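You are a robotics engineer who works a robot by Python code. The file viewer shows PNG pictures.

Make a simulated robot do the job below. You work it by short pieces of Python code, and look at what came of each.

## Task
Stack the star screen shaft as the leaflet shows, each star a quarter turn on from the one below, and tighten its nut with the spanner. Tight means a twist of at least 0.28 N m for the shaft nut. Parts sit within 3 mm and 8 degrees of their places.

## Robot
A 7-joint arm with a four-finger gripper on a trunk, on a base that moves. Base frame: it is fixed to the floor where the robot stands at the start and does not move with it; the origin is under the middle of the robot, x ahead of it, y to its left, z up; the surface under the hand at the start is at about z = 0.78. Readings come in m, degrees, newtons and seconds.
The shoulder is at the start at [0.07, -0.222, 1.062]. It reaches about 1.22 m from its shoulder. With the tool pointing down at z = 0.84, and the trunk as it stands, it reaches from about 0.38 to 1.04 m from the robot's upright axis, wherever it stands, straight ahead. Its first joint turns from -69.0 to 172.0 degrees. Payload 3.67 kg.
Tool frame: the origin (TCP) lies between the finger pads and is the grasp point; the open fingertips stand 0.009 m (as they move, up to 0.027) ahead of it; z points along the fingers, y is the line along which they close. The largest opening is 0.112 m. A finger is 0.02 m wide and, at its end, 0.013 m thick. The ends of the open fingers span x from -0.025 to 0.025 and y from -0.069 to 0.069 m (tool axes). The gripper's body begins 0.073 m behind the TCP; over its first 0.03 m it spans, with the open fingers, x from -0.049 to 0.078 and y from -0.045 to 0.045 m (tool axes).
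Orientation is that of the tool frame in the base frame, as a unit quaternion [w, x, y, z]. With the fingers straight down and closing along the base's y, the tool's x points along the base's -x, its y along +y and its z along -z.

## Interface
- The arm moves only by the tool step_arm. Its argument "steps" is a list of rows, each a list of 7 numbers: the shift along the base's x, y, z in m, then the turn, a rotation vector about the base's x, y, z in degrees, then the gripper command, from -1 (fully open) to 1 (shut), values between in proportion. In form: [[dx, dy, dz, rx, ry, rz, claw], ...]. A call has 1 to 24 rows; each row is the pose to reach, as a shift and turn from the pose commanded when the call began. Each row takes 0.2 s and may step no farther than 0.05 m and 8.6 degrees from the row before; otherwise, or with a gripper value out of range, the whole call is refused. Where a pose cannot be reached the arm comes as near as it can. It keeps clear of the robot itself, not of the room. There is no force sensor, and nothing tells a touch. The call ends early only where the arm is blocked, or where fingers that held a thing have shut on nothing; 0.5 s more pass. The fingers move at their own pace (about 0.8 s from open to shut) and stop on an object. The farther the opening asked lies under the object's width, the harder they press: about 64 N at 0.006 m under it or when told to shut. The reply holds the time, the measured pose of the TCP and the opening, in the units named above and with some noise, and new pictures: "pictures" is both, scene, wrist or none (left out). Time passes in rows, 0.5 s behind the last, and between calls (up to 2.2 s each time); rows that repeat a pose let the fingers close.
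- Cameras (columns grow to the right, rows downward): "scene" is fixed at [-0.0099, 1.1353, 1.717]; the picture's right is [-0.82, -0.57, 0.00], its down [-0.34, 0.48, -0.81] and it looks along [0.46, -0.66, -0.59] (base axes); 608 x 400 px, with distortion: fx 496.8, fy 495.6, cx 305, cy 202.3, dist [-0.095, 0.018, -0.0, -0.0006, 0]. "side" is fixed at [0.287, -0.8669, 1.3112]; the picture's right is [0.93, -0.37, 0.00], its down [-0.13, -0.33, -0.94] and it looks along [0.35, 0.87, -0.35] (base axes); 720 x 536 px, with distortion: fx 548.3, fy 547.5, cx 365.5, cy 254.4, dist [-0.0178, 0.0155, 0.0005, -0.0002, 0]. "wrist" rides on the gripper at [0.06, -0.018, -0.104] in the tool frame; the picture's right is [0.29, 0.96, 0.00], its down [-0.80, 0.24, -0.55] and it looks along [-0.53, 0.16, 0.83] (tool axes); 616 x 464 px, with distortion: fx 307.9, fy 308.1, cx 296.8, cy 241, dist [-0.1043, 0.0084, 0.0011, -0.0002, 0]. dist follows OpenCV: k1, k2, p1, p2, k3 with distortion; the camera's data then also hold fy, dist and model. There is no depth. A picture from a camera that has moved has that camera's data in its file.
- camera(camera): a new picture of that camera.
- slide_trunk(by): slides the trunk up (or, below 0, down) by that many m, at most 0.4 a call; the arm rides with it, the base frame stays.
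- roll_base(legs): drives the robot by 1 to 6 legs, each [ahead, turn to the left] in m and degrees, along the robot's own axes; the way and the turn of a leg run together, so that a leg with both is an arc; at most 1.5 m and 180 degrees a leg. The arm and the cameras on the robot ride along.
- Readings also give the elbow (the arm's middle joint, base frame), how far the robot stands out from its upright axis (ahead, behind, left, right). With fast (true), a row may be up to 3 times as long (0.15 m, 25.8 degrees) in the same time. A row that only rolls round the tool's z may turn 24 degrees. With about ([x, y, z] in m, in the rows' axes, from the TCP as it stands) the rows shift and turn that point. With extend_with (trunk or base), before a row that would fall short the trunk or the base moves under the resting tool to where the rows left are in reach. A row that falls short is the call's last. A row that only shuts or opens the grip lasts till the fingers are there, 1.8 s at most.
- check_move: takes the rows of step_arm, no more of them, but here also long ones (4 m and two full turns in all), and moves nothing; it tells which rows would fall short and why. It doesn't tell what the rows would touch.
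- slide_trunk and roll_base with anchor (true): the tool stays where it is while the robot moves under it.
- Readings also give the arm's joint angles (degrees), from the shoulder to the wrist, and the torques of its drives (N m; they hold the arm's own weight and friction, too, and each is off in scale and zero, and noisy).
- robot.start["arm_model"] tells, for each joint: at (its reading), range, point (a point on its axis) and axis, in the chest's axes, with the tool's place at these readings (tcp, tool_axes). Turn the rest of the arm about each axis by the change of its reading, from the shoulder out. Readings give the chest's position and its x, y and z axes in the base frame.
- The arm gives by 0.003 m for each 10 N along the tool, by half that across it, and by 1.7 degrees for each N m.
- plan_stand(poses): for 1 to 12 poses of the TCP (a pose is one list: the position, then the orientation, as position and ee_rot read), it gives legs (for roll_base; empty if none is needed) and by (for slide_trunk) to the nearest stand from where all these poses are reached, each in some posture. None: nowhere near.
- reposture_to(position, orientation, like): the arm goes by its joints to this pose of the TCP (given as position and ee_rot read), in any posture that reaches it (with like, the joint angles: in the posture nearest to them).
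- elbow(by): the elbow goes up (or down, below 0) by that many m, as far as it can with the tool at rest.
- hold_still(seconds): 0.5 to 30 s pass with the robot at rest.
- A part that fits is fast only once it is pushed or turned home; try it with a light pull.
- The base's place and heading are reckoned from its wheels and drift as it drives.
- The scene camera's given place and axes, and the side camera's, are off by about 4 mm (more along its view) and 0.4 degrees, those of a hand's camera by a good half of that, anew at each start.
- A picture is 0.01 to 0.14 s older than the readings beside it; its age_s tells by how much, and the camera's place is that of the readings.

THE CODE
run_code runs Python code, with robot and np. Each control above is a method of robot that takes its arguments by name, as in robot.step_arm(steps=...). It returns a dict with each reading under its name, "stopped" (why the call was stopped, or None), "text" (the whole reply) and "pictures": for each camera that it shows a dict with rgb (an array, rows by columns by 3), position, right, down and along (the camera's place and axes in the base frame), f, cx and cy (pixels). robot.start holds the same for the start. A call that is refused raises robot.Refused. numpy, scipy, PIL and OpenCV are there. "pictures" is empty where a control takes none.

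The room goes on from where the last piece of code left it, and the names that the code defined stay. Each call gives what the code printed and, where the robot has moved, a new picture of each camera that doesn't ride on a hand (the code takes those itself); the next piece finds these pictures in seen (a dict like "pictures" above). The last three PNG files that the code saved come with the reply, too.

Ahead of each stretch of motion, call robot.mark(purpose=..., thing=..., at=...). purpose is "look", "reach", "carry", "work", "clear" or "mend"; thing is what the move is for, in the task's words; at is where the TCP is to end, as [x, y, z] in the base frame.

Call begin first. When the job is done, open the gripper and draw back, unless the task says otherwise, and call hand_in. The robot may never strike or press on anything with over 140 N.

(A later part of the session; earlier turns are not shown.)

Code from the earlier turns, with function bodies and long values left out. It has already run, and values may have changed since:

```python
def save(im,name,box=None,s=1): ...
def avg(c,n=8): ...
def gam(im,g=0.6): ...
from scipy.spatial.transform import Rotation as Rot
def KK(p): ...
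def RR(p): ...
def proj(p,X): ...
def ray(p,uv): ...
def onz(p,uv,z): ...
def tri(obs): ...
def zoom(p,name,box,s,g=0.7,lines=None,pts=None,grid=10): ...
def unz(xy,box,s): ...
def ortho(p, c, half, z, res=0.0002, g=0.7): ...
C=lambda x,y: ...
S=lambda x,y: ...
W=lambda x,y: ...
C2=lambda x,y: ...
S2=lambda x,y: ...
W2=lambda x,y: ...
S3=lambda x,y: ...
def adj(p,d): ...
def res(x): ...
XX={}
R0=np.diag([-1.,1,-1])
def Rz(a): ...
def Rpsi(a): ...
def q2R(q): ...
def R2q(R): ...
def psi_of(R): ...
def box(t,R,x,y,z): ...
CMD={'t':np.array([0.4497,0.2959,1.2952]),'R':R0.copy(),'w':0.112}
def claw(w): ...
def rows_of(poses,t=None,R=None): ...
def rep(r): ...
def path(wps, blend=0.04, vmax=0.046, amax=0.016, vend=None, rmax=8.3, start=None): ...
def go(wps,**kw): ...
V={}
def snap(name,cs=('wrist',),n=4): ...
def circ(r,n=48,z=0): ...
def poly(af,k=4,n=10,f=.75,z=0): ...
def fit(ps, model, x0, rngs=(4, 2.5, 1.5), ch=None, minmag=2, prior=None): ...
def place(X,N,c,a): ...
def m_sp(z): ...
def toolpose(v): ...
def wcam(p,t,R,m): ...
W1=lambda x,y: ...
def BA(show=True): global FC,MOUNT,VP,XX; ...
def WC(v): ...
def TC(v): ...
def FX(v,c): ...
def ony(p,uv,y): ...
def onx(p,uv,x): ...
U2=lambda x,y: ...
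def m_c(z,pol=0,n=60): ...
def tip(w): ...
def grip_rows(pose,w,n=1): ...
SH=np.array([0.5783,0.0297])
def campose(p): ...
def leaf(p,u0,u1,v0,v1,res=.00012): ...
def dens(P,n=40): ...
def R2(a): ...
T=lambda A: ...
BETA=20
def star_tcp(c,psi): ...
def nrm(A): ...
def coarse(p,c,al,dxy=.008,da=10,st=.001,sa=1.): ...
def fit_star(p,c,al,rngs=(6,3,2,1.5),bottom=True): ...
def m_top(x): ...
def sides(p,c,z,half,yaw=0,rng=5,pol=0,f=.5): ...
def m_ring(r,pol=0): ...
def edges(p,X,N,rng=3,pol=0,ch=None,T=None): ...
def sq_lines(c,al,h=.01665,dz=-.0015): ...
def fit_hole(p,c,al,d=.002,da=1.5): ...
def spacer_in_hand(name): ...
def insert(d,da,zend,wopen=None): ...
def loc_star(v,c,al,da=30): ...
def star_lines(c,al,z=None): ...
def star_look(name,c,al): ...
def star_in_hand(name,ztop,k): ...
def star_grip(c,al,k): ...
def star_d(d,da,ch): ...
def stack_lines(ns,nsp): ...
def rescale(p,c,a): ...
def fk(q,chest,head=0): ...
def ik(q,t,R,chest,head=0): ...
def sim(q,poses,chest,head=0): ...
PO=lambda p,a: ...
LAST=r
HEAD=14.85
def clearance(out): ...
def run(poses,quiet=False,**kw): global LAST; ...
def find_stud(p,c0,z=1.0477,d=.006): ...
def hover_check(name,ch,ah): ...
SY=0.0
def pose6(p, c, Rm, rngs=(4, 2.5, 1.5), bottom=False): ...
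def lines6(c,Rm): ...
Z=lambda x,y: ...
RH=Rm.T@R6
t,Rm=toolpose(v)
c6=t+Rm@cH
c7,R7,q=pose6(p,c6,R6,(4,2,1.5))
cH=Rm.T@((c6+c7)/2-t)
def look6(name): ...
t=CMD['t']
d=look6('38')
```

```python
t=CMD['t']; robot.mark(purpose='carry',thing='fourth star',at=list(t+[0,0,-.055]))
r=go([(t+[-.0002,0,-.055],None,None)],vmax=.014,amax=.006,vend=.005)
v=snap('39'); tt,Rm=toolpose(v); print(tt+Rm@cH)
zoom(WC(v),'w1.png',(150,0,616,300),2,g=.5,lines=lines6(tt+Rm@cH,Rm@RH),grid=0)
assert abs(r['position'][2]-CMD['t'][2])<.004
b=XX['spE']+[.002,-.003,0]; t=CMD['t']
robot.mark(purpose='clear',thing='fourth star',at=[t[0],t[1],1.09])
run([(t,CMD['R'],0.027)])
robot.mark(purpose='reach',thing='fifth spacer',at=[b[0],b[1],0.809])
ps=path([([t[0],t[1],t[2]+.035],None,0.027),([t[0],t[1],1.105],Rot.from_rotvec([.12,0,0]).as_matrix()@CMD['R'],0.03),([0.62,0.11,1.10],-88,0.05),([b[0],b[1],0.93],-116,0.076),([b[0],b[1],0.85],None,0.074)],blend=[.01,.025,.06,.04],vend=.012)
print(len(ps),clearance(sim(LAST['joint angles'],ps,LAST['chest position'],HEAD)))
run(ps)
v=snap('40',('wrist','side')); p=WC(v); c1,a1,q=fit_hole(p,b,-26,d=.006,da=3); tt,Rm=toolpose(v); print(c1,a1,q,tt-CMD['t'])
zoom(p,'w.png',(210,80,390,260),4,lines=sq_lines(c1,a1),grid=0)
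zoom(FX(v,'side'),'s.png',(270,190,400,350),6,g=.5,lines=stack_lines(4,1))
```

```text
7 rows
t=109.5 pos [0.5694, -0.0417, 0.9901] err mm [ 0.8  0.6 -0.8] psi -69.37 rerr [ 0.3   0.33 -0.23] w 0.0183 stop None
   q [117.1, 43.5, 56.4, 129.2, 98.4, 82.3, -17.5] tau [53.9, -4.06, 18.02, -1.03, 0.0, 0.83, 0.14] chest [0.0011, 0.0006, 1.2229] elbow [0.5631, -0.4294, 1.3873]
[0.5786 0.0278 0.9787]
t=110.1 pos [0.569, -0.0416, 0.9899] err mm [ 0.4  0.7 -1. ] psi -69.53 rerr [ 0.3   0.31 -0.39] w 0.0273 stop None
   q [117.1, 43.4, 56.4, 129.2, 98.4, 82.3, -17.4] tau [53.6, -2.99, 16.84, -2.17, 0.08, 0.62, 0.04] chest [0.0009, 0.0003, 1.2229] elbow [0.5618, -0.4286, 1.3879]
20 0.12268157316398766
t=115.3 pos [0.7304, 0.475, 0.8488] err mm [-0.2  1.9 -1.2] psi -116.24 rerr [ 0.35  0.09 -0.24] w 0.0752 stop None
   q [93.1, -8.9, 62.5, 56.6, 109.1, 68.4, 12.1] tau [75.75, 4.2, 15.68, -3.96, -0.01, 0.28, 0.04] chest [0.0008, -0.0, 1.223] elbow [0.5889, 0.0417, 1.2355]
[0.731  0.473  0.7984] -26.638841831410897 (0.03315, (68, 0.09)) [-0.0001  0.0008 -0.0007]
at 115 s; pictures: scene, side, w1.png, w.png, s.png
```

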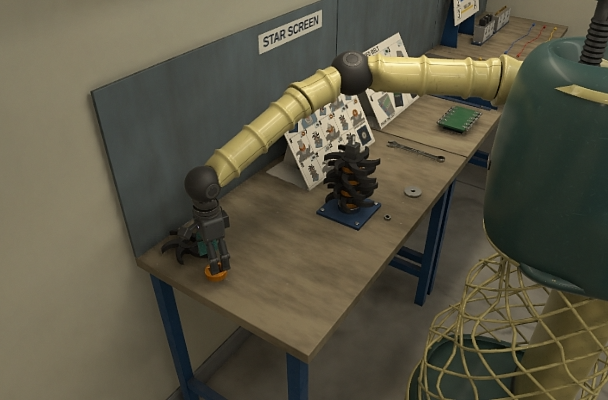

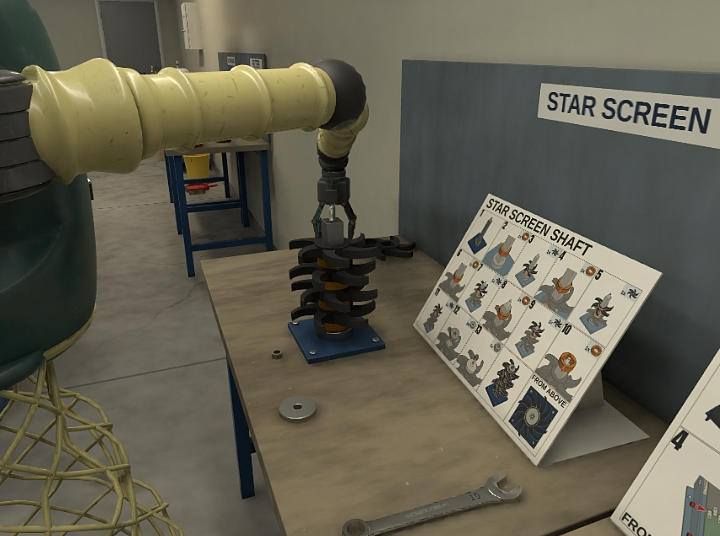

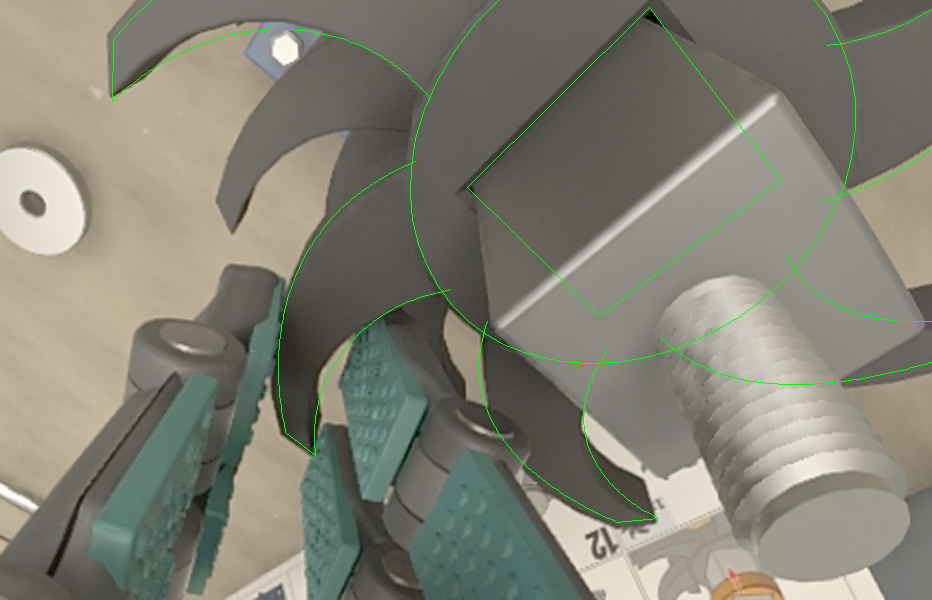

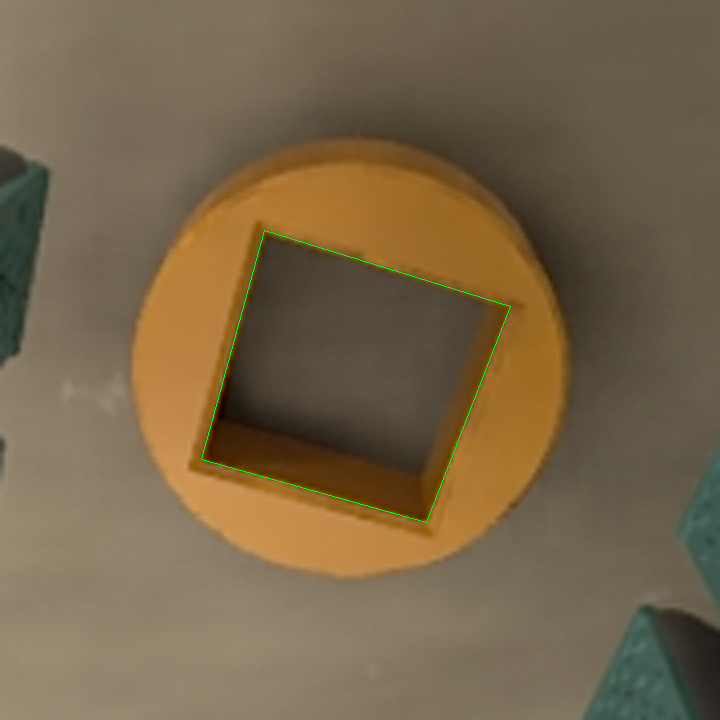

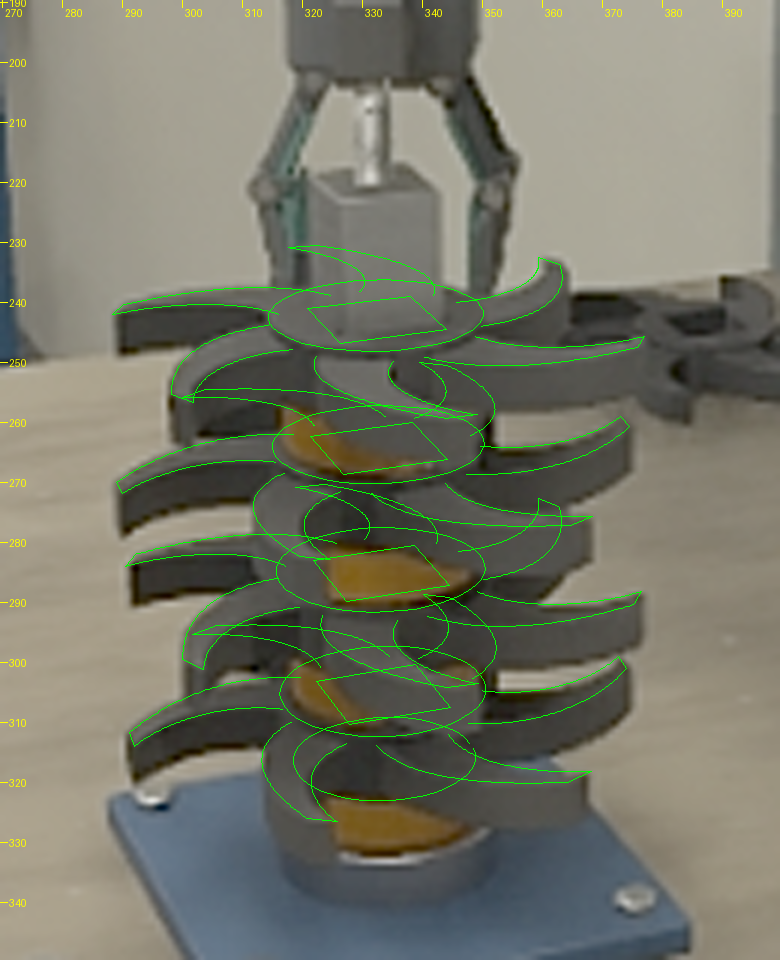

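```python
ps=path([([c1[0],c1[1]-.0006,0.809],a1-90,0.072)],vend=.008); run(ps+grip_rows(ps[-1],0.053))
ch,ah=spacer_in_hand('41'); ch,ah=rescale(TC(V['41']),ch,ah); print(ch,ah)
assert .054<LAST['gripper_width']<.059 and np.linalg.norm(ch[:2])<.003
S2N=np.array([.5790,.0277])
psi=SY-90-ah; g=S2N-R2(psi)@ch[:2]; t=CMD['t']
robot.mark(purpose='carry',thing='fifth spacer',at=[*g,1.009])
go([([t[0],t[1],0.88],None,None),([0.62,0.15,1.108],psi,None),([*g,1.108],psi,None),([*g,1.0440-ch[2]],None,None)],blend=[.03,.05,.02],vend=0.008)
d,da=hover_check('42',ch,ah)
```

```text
t=117.2 pos [0.7317, 0.4736, 0.8087] err mm [ 0.7  1.2 -0.3] psi -116.82 rerr [ 0.35  0.08 -0.18] w 0.0567 stop None
   q [90.0, -9.7, 61.3, 54.2, 108.0, 66.7, 11.8] tau [75.65, 2.45, 15.57, -3.67, -0.03, 0.19, 0.03] chest [0.0008, -0.0002, 1.223] elbow [0.5858, 0.0505, 1.2041]
in hand [ 0.0007  0.0006 -0.0101] -0.1387795427780929 (0.03358, (67, 0.1))
[ 0.0003  0.0005 -0.0093] -0.12736303879853555
19 rows
t=121.9 pos [0.5806, 0.0275, 1.0526] err mm [ 2.1 -0.5 -0.7] psi -89.92 rerr [ 0.32  0.   -0.05] w 0.0567 stop None
   q [120.4, 44.2, 61.9, 127.5, 104.0, 72.5, 0.5] tau [51.19, -4.07, 17.05, -2.67, -0.14, 0.28, 0.18] chest [0.0008, -0.0005, 1.2225] elbow [0.5473, -0.437, 1.4076]
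pose err [ 0.0016 -0.0008 -0.0005]
hole [0.5806 0.0269 1.0435] [0.5806 0.0269 1.0435] -90.15454711231796 (0.03332, (68, 0.09))
stud [0.5795 0.0281 0.005 ] (57, 0.09)
correction [-0.0011  0.0012] 0.1545471123179709
at 122 s; pictures: scene, side, w0.png, w.png
```

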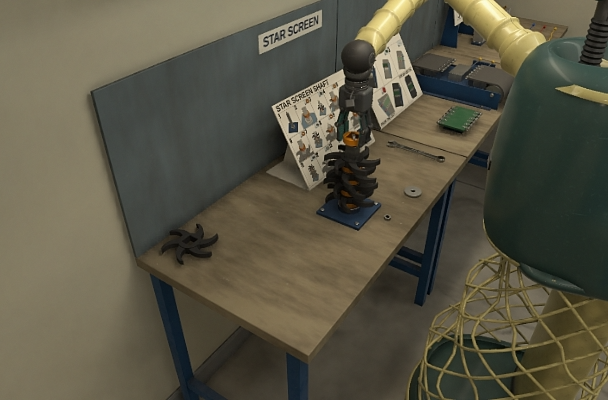

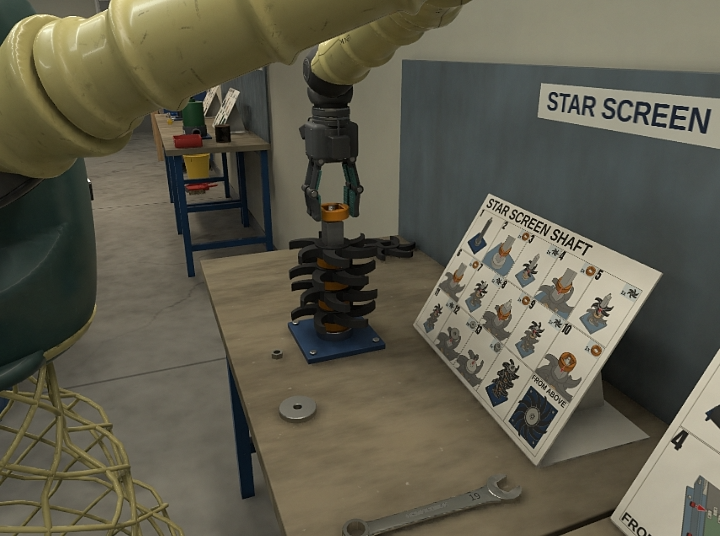

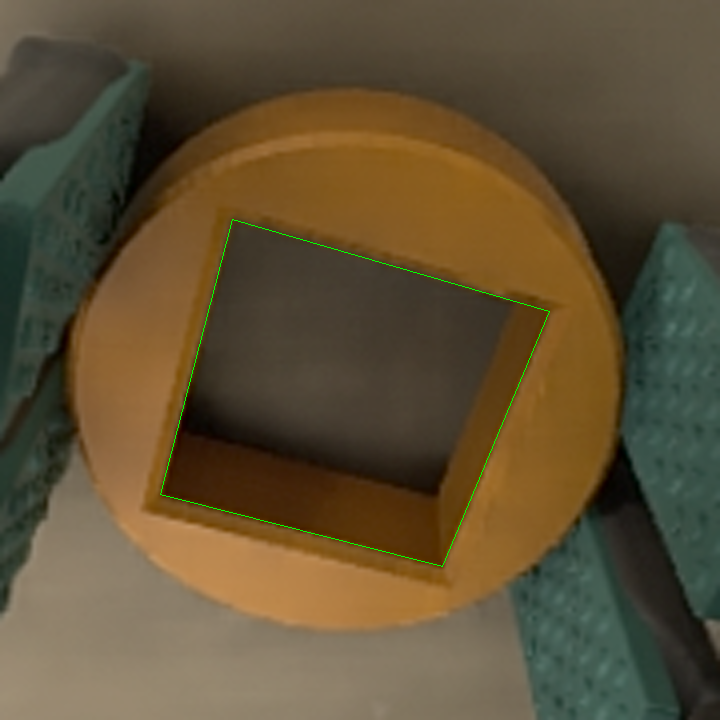

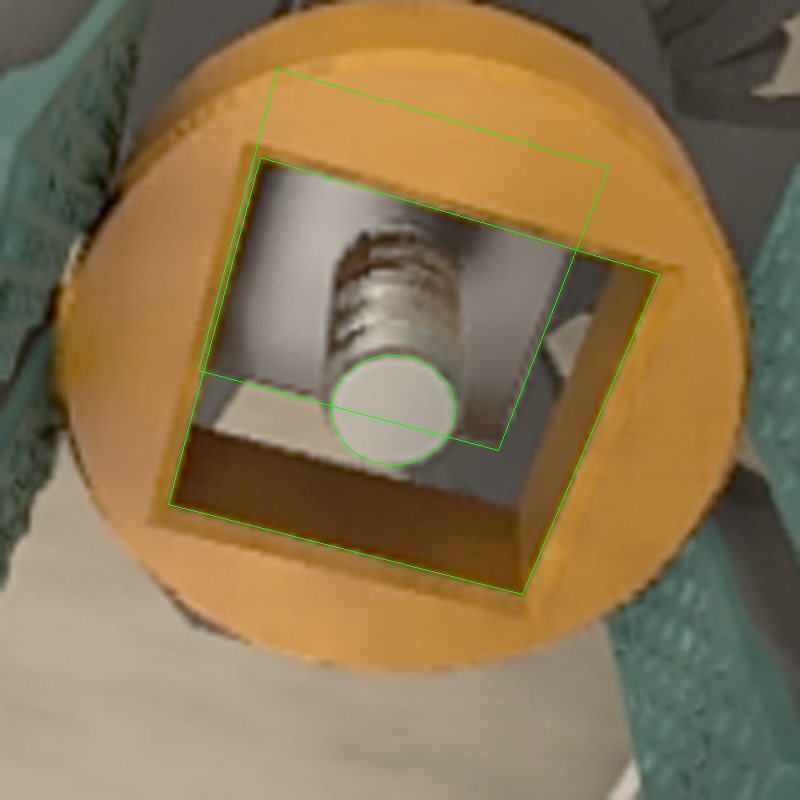

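```python
def enter(d,da,depths):
    c=CMD['t'][:2]+d; z0=CMD['t'][2]; Rr=Rz(da)@CMD['R']
    r=run([(np.array([*c,z0-q]),Rr,CMD['w']) for q in depths])
    e=np.degrees(Rot.from_matrix(q2R(r['ee_rot'])@CMD['R'].T).magnitude())
    assert r['position'][2]-CMD['t'][2]<.003 and e<1.0,'did not enter'
enter(d,da,(.0005,.003,.007,.011,.015))
t=CMD['t']; ps=path([([t[0],t[1],1.007],None,None)],vmax=.015,amax=.008,vend=.006); run(ps+grip_rows(ps[-1],.072))
cs,al=np.array([.8695,.4305,.8042]),0.; K=120
psi=al-K+BETA; g=star_tcp(cs,psi); t=CMD['t']; print(psi,g)
robot.mark(purpose='reach',thing='fifth star',at=[*g,0.812])
go([([t[0],t[1],1.10],None,0.072),([0.66,0.16,1.09],-94,0.05),([*g,0.93],psi,0.026),([*g,cs[2]+.047],psi,0.026)],blend=[.02,.06,.04],vend=0.01)
c1,a1,q=star_look('43',cs,al)
if np.linalg.norm(c1-cs)<.005 and abs(a1-al)<2.5:
    star_grip(c1,a1+.7,K); ch,ah=star_in_hand('44',cs[2],K); ch,ah=rescale(TC(V['44']),ch,ah); print(ch,ah)
```

```text
t=123.3 pos [0.5772, 0.0276, 1.0373] err mm [-0.2 -1.6 -1. ] psi -89.92 rerr [ 0.24 -0.08 -0.2 ] w 0.0567 stop None
   q [119.4, 43.7, 61.0, 127.7, 102.5, 71.4, 1.4] tau [52.66, -4.32, 19.94, -3.99, -0.09, -0.22, -0.02] chest [0.0008, -0.0014, 1.2226] elbow [0.5546, -0.4279, 1.4038]
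t=124.8 pos [0.5775, 0.0293, 1.0074] err mm [0.1 0.1 0.4] psi -89.92 rerr [ 0.24 -0.08 -0.2 ] w 0.0717 stop None
   q [116.8, 43.3, 60.0, 127.9, 99.1, 69.8, 2.8] tau [53.47, -2.59, 18.33, -2.14, 0.1, 0.19, 0.03] chest [-0.0008, 0.0002, 1.2238] elbow [0.5614, -0.4256, 1.3842]
-100.0 [0.8249 0.3726]
18 rows
t=128.9 pos [0.8253, 0.3723, 0.8507] err mm [ 0.4 -0.3 -0.5] psi -100.23 rerr [ 0.25  0.06 -0.23] w 0.0253 stop None
   q [92.6, 0.2, 63.1, 56.5, 108.1, 69.2, -12.7] tau [78.79, 2.45, 16.24, -3.62, 0.17, 0.52, -0.01] chest [-0.0008, 0.0007, 1.2236] elbow [0.6172, -0.0327, 1.2316]
star [0.8704 0.4296 0.8042] -1.1207387085480678 (43, 0.66) hole (array([0.8706, 0.4302, 0.8042]), -0.07102869577297224, (0.03317, (67, 0.1))) pose err [ 0.0009 -0.0006 -0.0008]
t=130.4 pos [0.8257, 0.3739, 0.81] err mm [ 1.2  1.4 -1.7] psi -100.71 rerr [ 0.26  0.22 -0.29] w 0.0191 stop None
   q [89.9, -0.8, 62.2, 54.5, 107.1, 67.4, -12.7] tau [79.63, 2.5, 15.98, -4.1, 0.18, 0.47, 0.05] chest [0.0006, -0.0, 1.2226] elbow [0.6171, -0.0217, 1.2053]
in hand [-0.0598  0.0279 -0.0062] 108.0 [-0.0628  0.0247 -0.0062] 110.00731800102442 (0.03323, (17, 0.2))
[-0.0641  0.0228 -0.0065] 102.00359056136973
at 130 s; pictures: scene, side, w0.png, w1.png
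```

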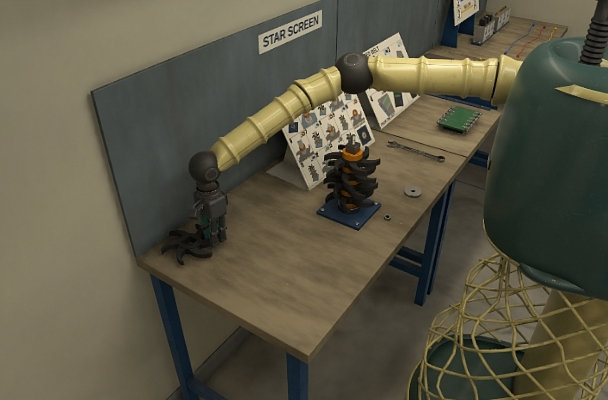

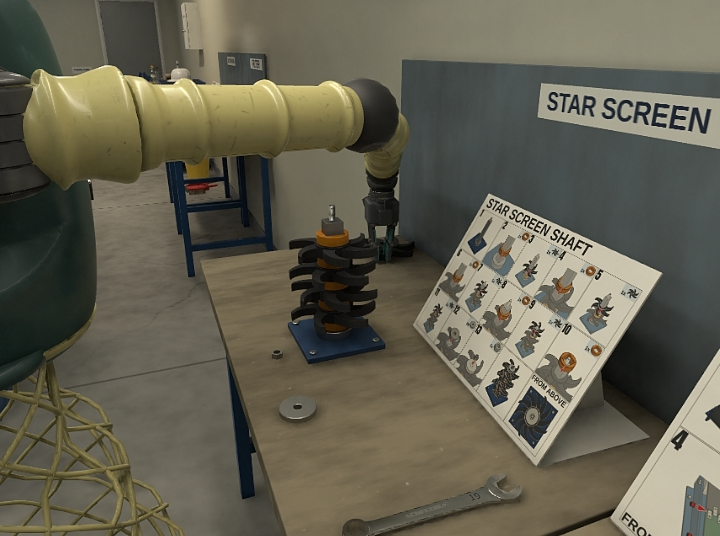

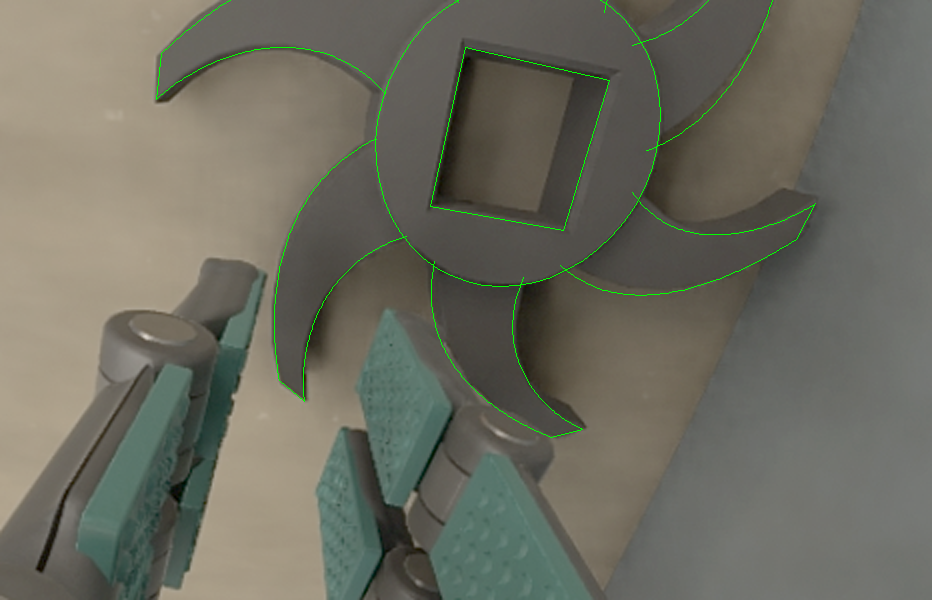

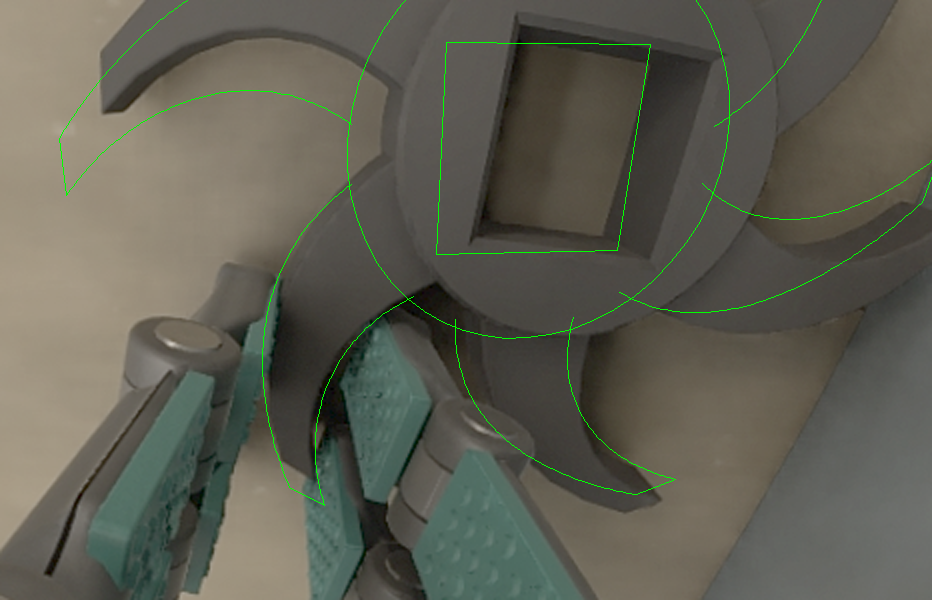

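```python
ch,ah=rescale(TC(V['44']),np.array([-.066,.0333,-.007]),101.); print(ch,ah)
assert np.linalg.norm(ch-[-.066,.0333,-.007])<.003
psi=SY-ah; g=S2N+[-.0003,.0007]-R2(psi)@ch[:2]; t=CMD['t']; print(psi,g)
robot.mark(purpose='carry',thing='fifth star',at=[*g,1.028])
go([([t[0]-.006,t[1],0.88],None,None),([0.61,0.11,1.108],psi,None),([*g,1.108],psi,None),([*g,1.050-ch[2]],None,None)],blend=[.03,.05,.02],vend=0.008)
v=snap('45'); ch,ah=rescale(TC(v),ch,ah); print(ch,ah)
d,da=hover_check('45',ch,ah)
```

```text
[-0.0663  0.0331 -0.0063] 102.02106090573335
-102.02106090573335 [ 0.5325 -0.0295]
19 rows
t=134.6 pos [0.5327, -0.0306, 1.054] err mm [ 0.2 -1.1 -2.3] psi -102.02 rerr [0.03 0.32 0.  ] w 0.0191 stop None
   q [124.8, 51.2, 58.6, 135.9, 103.2, 73.0, 13.6] tau [45.85, -6.79, 17.59, -3.67, 0.1, 0.3, 0.22] chest [0.0008, -0.0002, 1.223] elbow [0.5114, -0.4938, 1.4067]
[-0.0661  0.0333 -0.0064] 101.69675252318329
pose err [ 0.0006 -0.0016 -0.0019]
hole [0.5794 0.0266 1.048 ] [0.5794 0.0266 1.048 ] -0.31630074234856687 (0.03332, (68, 0.11))
stud [0.5794 0.0274 0.005 ] (59, 0.1)
correction [0.0001 0.0008] 0.31630074234856664
at 135 s; pictures: scene, side, w.png
```

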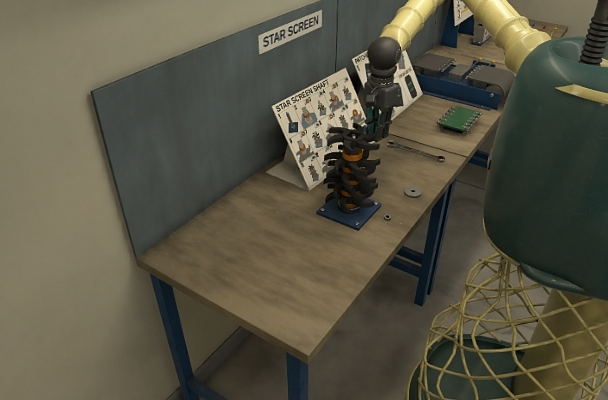

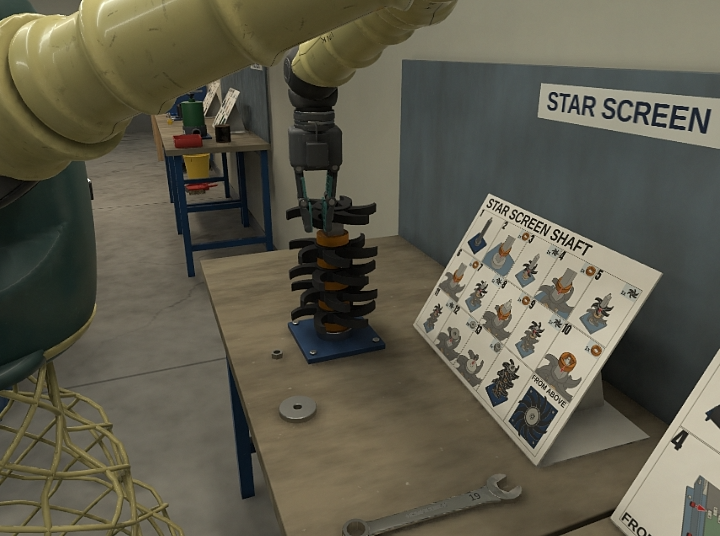

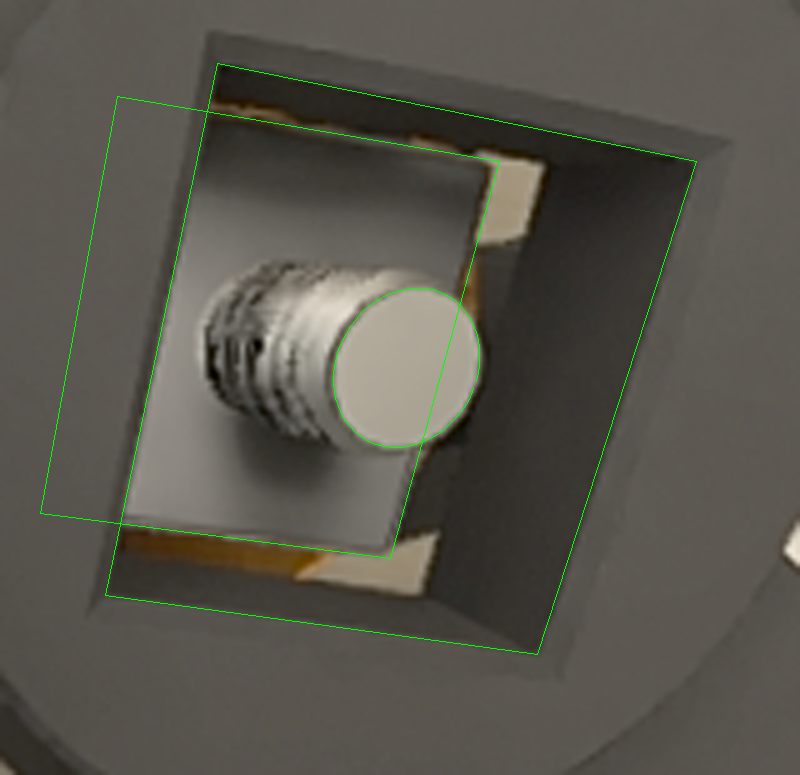

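```python
enter(star_d(d,da,ch),da,(.001,.004,.008,.012))
v=snap('46'); print(fit_hole(TC(v),ch,ah))
t=CMD['t']; ps=path([([t[0],t[1],1.0282],None,None)],vmax=.012,amax=.006,vend=.005); run(ps+grip_rows(ps[-1],.027))
v=snap('47'); p=WC(v); zoom(p,'w1.png',(150,0,616,300),2,g=.5,lines=star_lines([*S2N,1.02],0),grid=0)
print(rescale(p,np.array([*S2N,1.02]),0),find_stud(p,S2N))
b=np.array([.452,-.171]); t=CMD['t']
robot.mark(purpose='reach',thing='washer',at=[*b,0.808])
go([([t[0],t[1],t[2]+.06],None,0.027),([0.52,-0.15,t[2]+.06],-98,0.055),([*b,0.90],-95,0.074),([*b,0.84],None,0.074)],blend=[.02,.05,.025],vend=.01)
v=snap('48'); p=WC(v); print(toolpose(v)[0]-CMD['t'])
save(ortho(p,b,.04,.790,.0001),'o.png'); zoom(p,'w.png',(0,0,616,400),2,grid=0)
```

```text
t=135.9 pos [0.5333, -0.03, 1.0428] err mm [ 0.4 -1.  -1.5] psi -101.77 rerr [ 0.12  0.39 -0.06] w 0.0191 stop None
   q [123.9, 50.9, 57.9, 135.9, 101.9, 72.2, 13.8] tau [46.93, -6.02, 17.14, -3.78, -0.29, 0.3, 0.32] chest [0.0009, -0.0002, 1.223] elbow [0.5149, -0.4918, 1.405]
(array([-0.0661,  0.0333, -0.0064]), 101.69324632437595, (0.03334, (68, 0.11)))
t=137.2 pos [0.5365, -0.0282, 1.0274] err mm [ 3.6  0.8 -0.8] psi -101.86 rerr [ 0.27  0.22 -0.15] w 0.0273 stop None
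   q [122.7, 50.6, 56.9, 136.0, 99.8, 70.9, 14.5] tau [47.31, -5.83, 16.51, -1.25, -0.07, 0.32, 0.05] chest [0.0007, -0.0005, 1.223] elbow [0.5226, -0.4878, 1.3974]
(array([0.5819, 0.0285, 1.0178]), 0.10598084849538063) (array([0.5803, 0.0281, 0.0051]), (60, 0.12))
13 rows
Traceback (most recent call last):
  File "code53", line 9, in <module>
    go([([t[0],t[1],t[2]+.06],None,0.027),([0.52,-0.15,t[2]+.06],-98,0.055),([*b,0.90],-95,0.074),([*b,0.84],None,0.074)],blend=[.02,.05,.025],vend=.01)
    ~~^^^^^^^^^^^^^^^^^^^^^^^^^^^^^^^^^^^^^^^^^^^^^^^^^^^^^^^^^^^^^^^^^^^^^^^^^^^^^^^^^^^^^^^^^^^^^^^^^^^^^^^^^^^^^^^^^^^^^^^^^^^^^^^^^^^^^^^^^^^^^^^^^^
  File "code8", line 53, in go
    ps=path(wps,**kw); print(len(ps),'rows'); return run(ps)
                                                     ~~~^^^^
  File "code38", line 13, in run
    assert (qs>Ar[:,0]).all() and (qs<Ar[:,1]).all(),(qs.min(0),qs.max(0))
           ^^^^^^^^^^^^^^^^^^^^^^^^^^^^^^^^^^^^^^^^^
AssertionError: (array([108.9295,  50.6268,  40.0337, 135.8625,  66.0599,  67.0073,  -0.1175]), array([131.5517,  72.8016,  59.5884, 148.3519, 106.661 ,  82.1261,  14.3483]))
at 137 s; pictures: scene, side, w1.png
```

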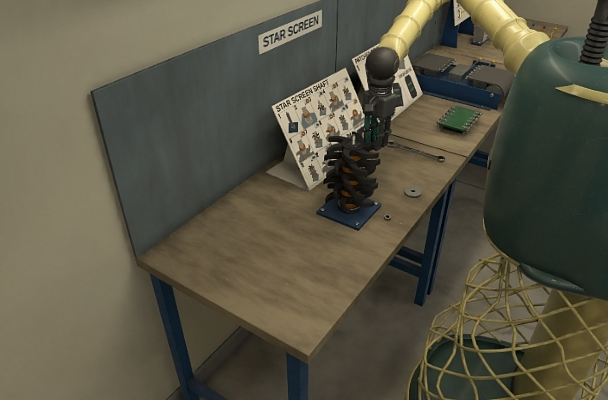

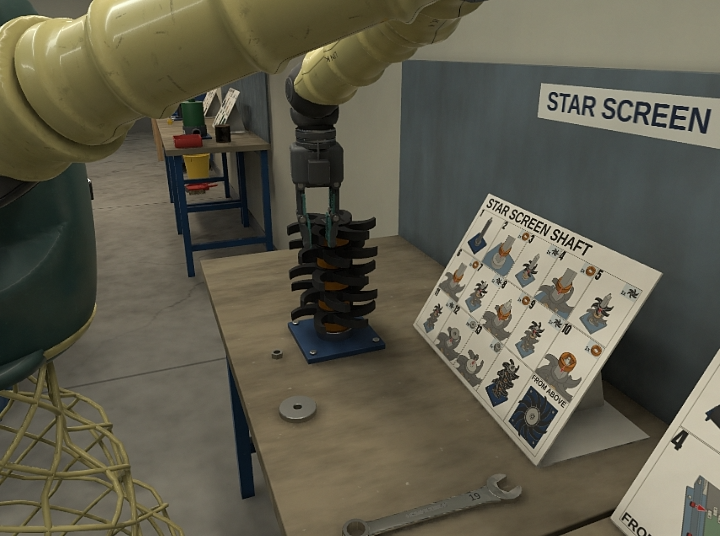

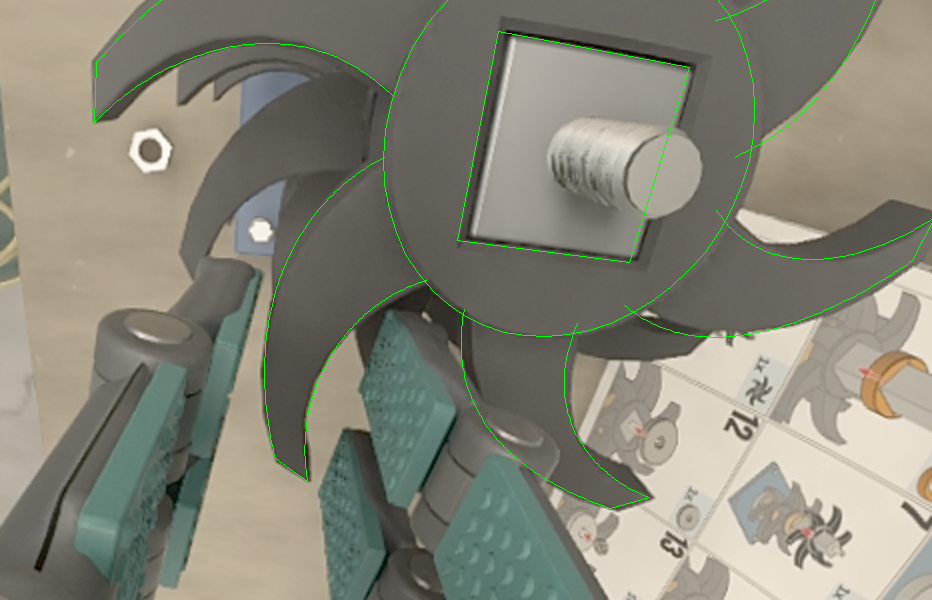

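```python
t=CMD['t']
robot.mark(purpose='clear',thing='fifth star',at=[t[0],t[1],1.09])
go([([t[0]-.002,t[1],1.09],None,0.028)])
robot.mark(purpose='reach',thing='washer',at=[*b,0.808])
r=robot.roll_base(legs=[[0,-15]]); LAST=r; print(r['text'])
ax=np.array(r['chest axes']); HEAD=np.degrees(np.arctan2(ax[0,1],ax[0,0]))
pc,Rc=campose(robot.camera(camera='wrist')['pictures']['wrist'])
CMD.update(t=(np.array(r['position'])+pc)/2,R=Rpsi((psi_of(q2R(r['ee_rot']))+psi_of(Rc))/2)); CMD['t'][2]=1.09; print(CMD['t'],psi_of(CMD['R']))
go([([*b,0.90],-105,0.074),([*b,0.84],None,0.074)],blend=[.025],vend=.01)
v=snap('48',('wrist','side','scene')); p=WC(v); print(toolpose(v)[0]-CMD['t'])
save(ortho(p,b,.04,.790,.0001),'o.png'); zoom(p,'w.png',(0,0,616,400),2,grid=0)
```

```text
4 rows
t=138.5 pos [0.5313, -0.0292, 1.0899] err mm [ 0.4 -0.2 -0.1] psi -101.86 rerr [ 0.32 -0.03 -0.15] w 0.0273 stop None
   q [127.5, 51.6, 60.7, 135.4, 107.2, 75.2, 12.4] tau [43.36, -8.07, 15.13, -4.25, 0.14, 0.3, 0.03] chest [0.0004, -0.0005, 1.2222] elbow [0.4991, -0.4942, 1.4202]
clock: 140.1
position: [0.5049, -0.1654, 1.0901]
ee_rot: [-0.002, 0.852, 0.524, 0.001]
gripper_width: 0.0273
joint angles: [127.5, 51.6, 60.7, 135.4, 107.1, 75.2, 12.4]
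joint torques: [46.13, -7.96, 14.64, -3.38, 0.04, 0.18, 0.08]
elbow: [0.3592, -0.6107, 1.4217]
trunk travel left (down, up): [-0.671, 0.169]
robot x, y, heading: [-0.0009, 0.0004, -0.2]
stands out: [0.559, 0.28, 0.3, 0.701]
chest position: [0.0002, -0.001, 1.2225]
chest axes: [[1.0, -0.0022, 0.0002], [0.0022, 1.0, 0.001], [-0.0002, -0.001, 1.0]]
[ 0.5051 -0.1658  1.09  ] -116.85131426334458
10 rows
t=142.6 pos [0.4536, -0.1694, 0.84] err mm [1.6 1.6 0. ] psi -104.95 rerr [0.09 0.07 0.05] w 0.0746 stop None
   q [105.4, 47.7, 47.0, 139.1, 72.2, 61.8, 16.7] tau [47.06, -1.45, 13.46, 4.14, 0.04, 0.25, 0.23] chest [-0.0, -0.0001, 1.2234] elbow [0.433, -0.5913, 1.2999]
[ 0.0013  0.0008 -0.0001]
at 143 s; pictures: scene, side, o.png, w.png
```

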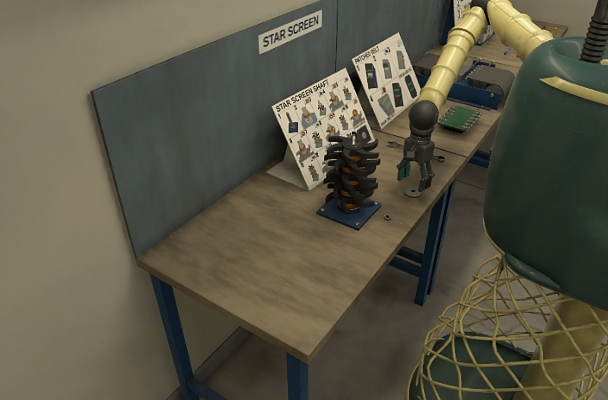

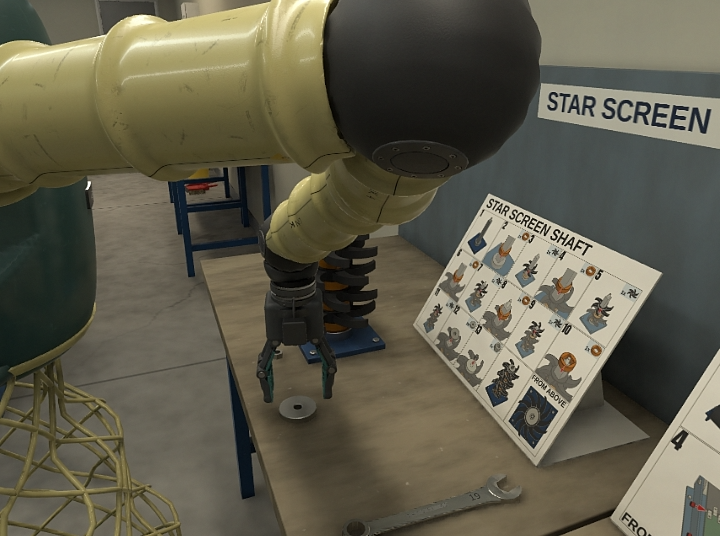

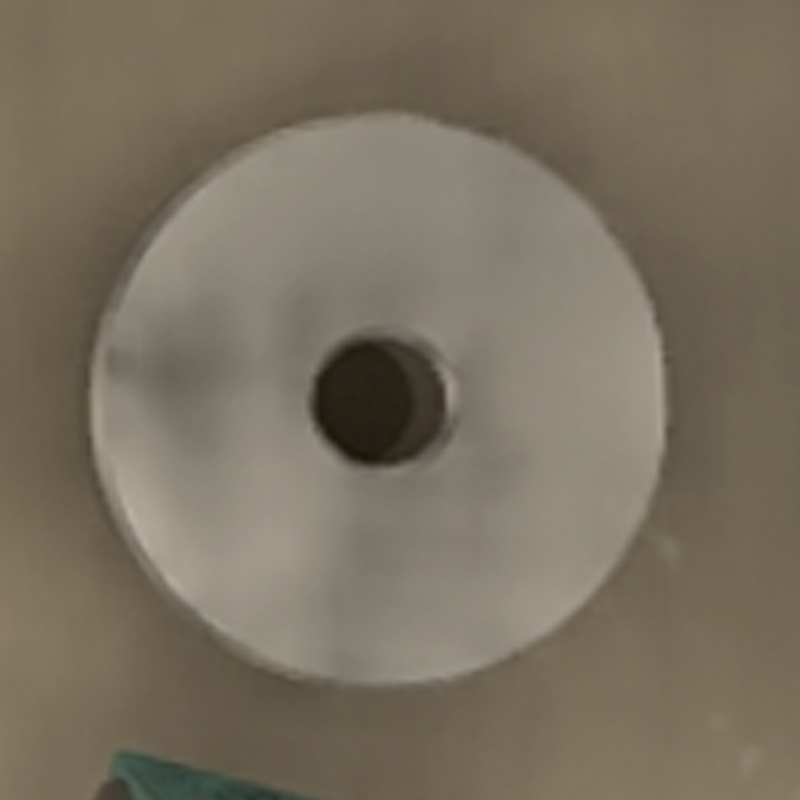

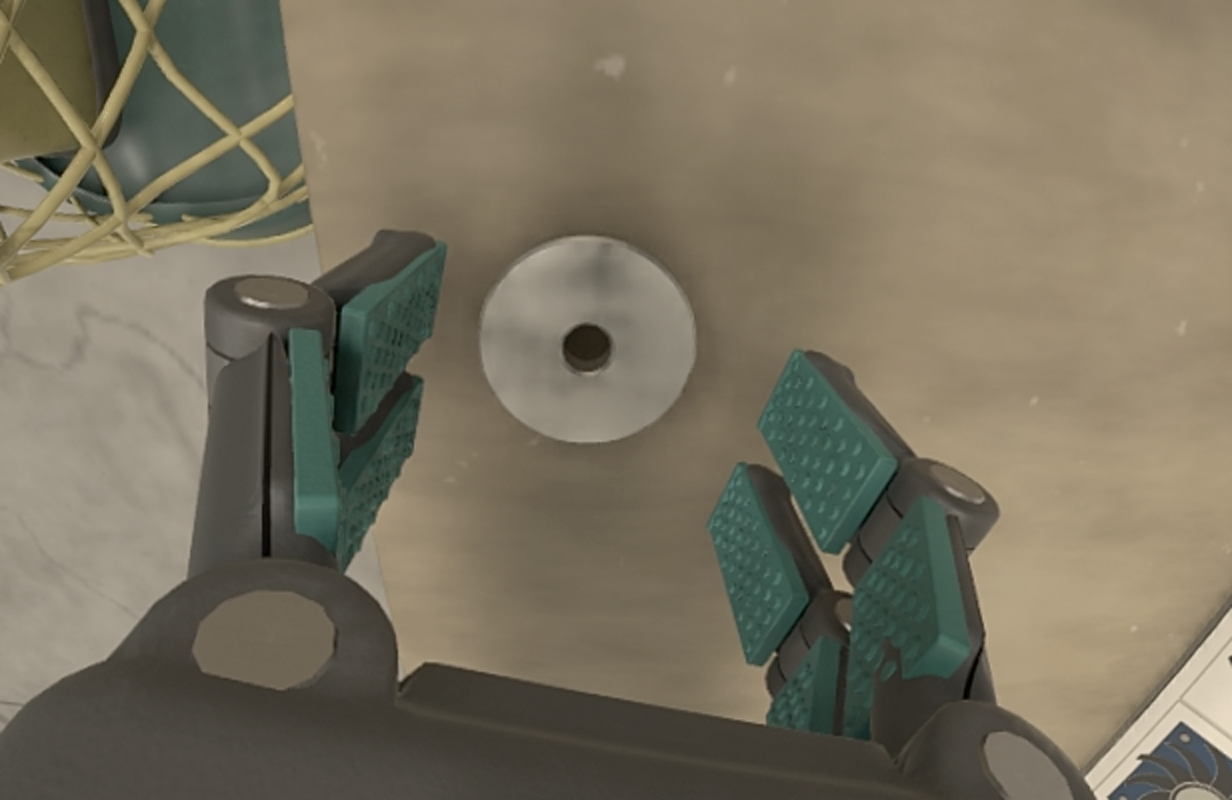

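```python
x,q=fit(p,m_c(.790,1),[.4521,-.1692,.0066],rngs=(3,2)); print(x,q); x2,q=fit(p,m_c(.790,-1),[.4521,-.1692,.0285],rngs=(3,2)); print(x2,q)
g=x[:2]-[.0012,.0007]
ps=path([([*g,0.8075],None,0.072)],vend=.007); run(ps+grip_rows(ps[-1],0.052))
v=snap('49'); tt,Rm=toolpose(v); p=TC(v); zw=.790-tt[2]
x,q=fit(p,m_c(zw,1),[0,0,.0066],rngs=(6,3,2)); print(zw,x,q); x2,q=fit(p,m_c(zw,0),[x[0],x[1],.0285],rngs=(3,2)); print(x2,q)
save(ortho(p,[0,0],.04,zw,.0001),'o0.png')
assert .054<LAST['gripper_width']<.059 and np.linalg.norm(x[:2])<.003
cw_=np.array([x[0],x[1],zw]); psi=-100; g=SH+[-.0005,-.0005]-R2(psi)@cw_[:2]; t=CMD['t']
robot.mark(purpose='carry',thing='washer',at=[*g,1.048])
go([([t[0],t[1],0.85],None,None),([0.535,-0.135,1.0],None,None),([0.555,-0.08,1.105],psi,None),([*g,1.105],psi,None),([*g,1.0477+.004+.010-zw],None,None)],blend=[.02,.05,.04,.012],vend=0.007)
v=snap('50',('wrist','side')); p=WC(v); tt,Rm=toolpose(v); print(tt-CMD['t'],tt+Rm@R0.T@cw_)
zoom(p,'w.png',(150,50,450,330),4,g=.6,lines=star_lines([*SH,1.02],0)+[circ(.005)[0]+[*SH,1.0477]],grid=0)
zoom(FX(v,'side'),'s.png',(295,170,370,235),12,g=.6)
```

```text
[ 0.4519 -0.1689  0.0067] (58, 0.18)
[ 0.4518 -0.1695  0.0282] (52, 0.12)
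t=144.7 pos [0.4521, -0.1689, 0.8082] err mm [1.4 0.7 0.7] psi -104.95 rerr [0.09 0.07 0.05] w 0.0565 stop None
   q [102.3, 46.5, 45.7, 137.5, 68.3, 60.2, 18.4] tau [47.92, -0.35, 13.83, 4.27, -0.07, 0.51, 0.0] chest [-0.0001, -0.0001, 1.2234] elbow [0.4415, -0.5807, 1.2777]
-0.018852550225938458 [ 0.0005 -0.0001  0.0071] (60, 0.46)
[0.0008 0.0006 0.0286] (55, 0.1)
15 rows
t=148.3 pos [0.5789, 0.0306, 1.0789] err mm [ 0.9  0.9 -1.7] psi -99.98 rerr [0.26 0.22 0.02] w 0.0565 stop None
   q [119.3, 26.0, 67.3, 118.7, 110.1, 70.4, 3.8] tau [59.67, 2.75, 19.27, -4.05, 0.21, 0.37, -0.02] chest [0.0002, -0.0008, 1.2237] elbow [0.496, -0.4189, 1.447]
[ 0.0007  0.0002 -0.0016] [0.5785 0.0295 1.0601]
at 148 s; pictures: scene, side, o0.png, w.png, s.png
```

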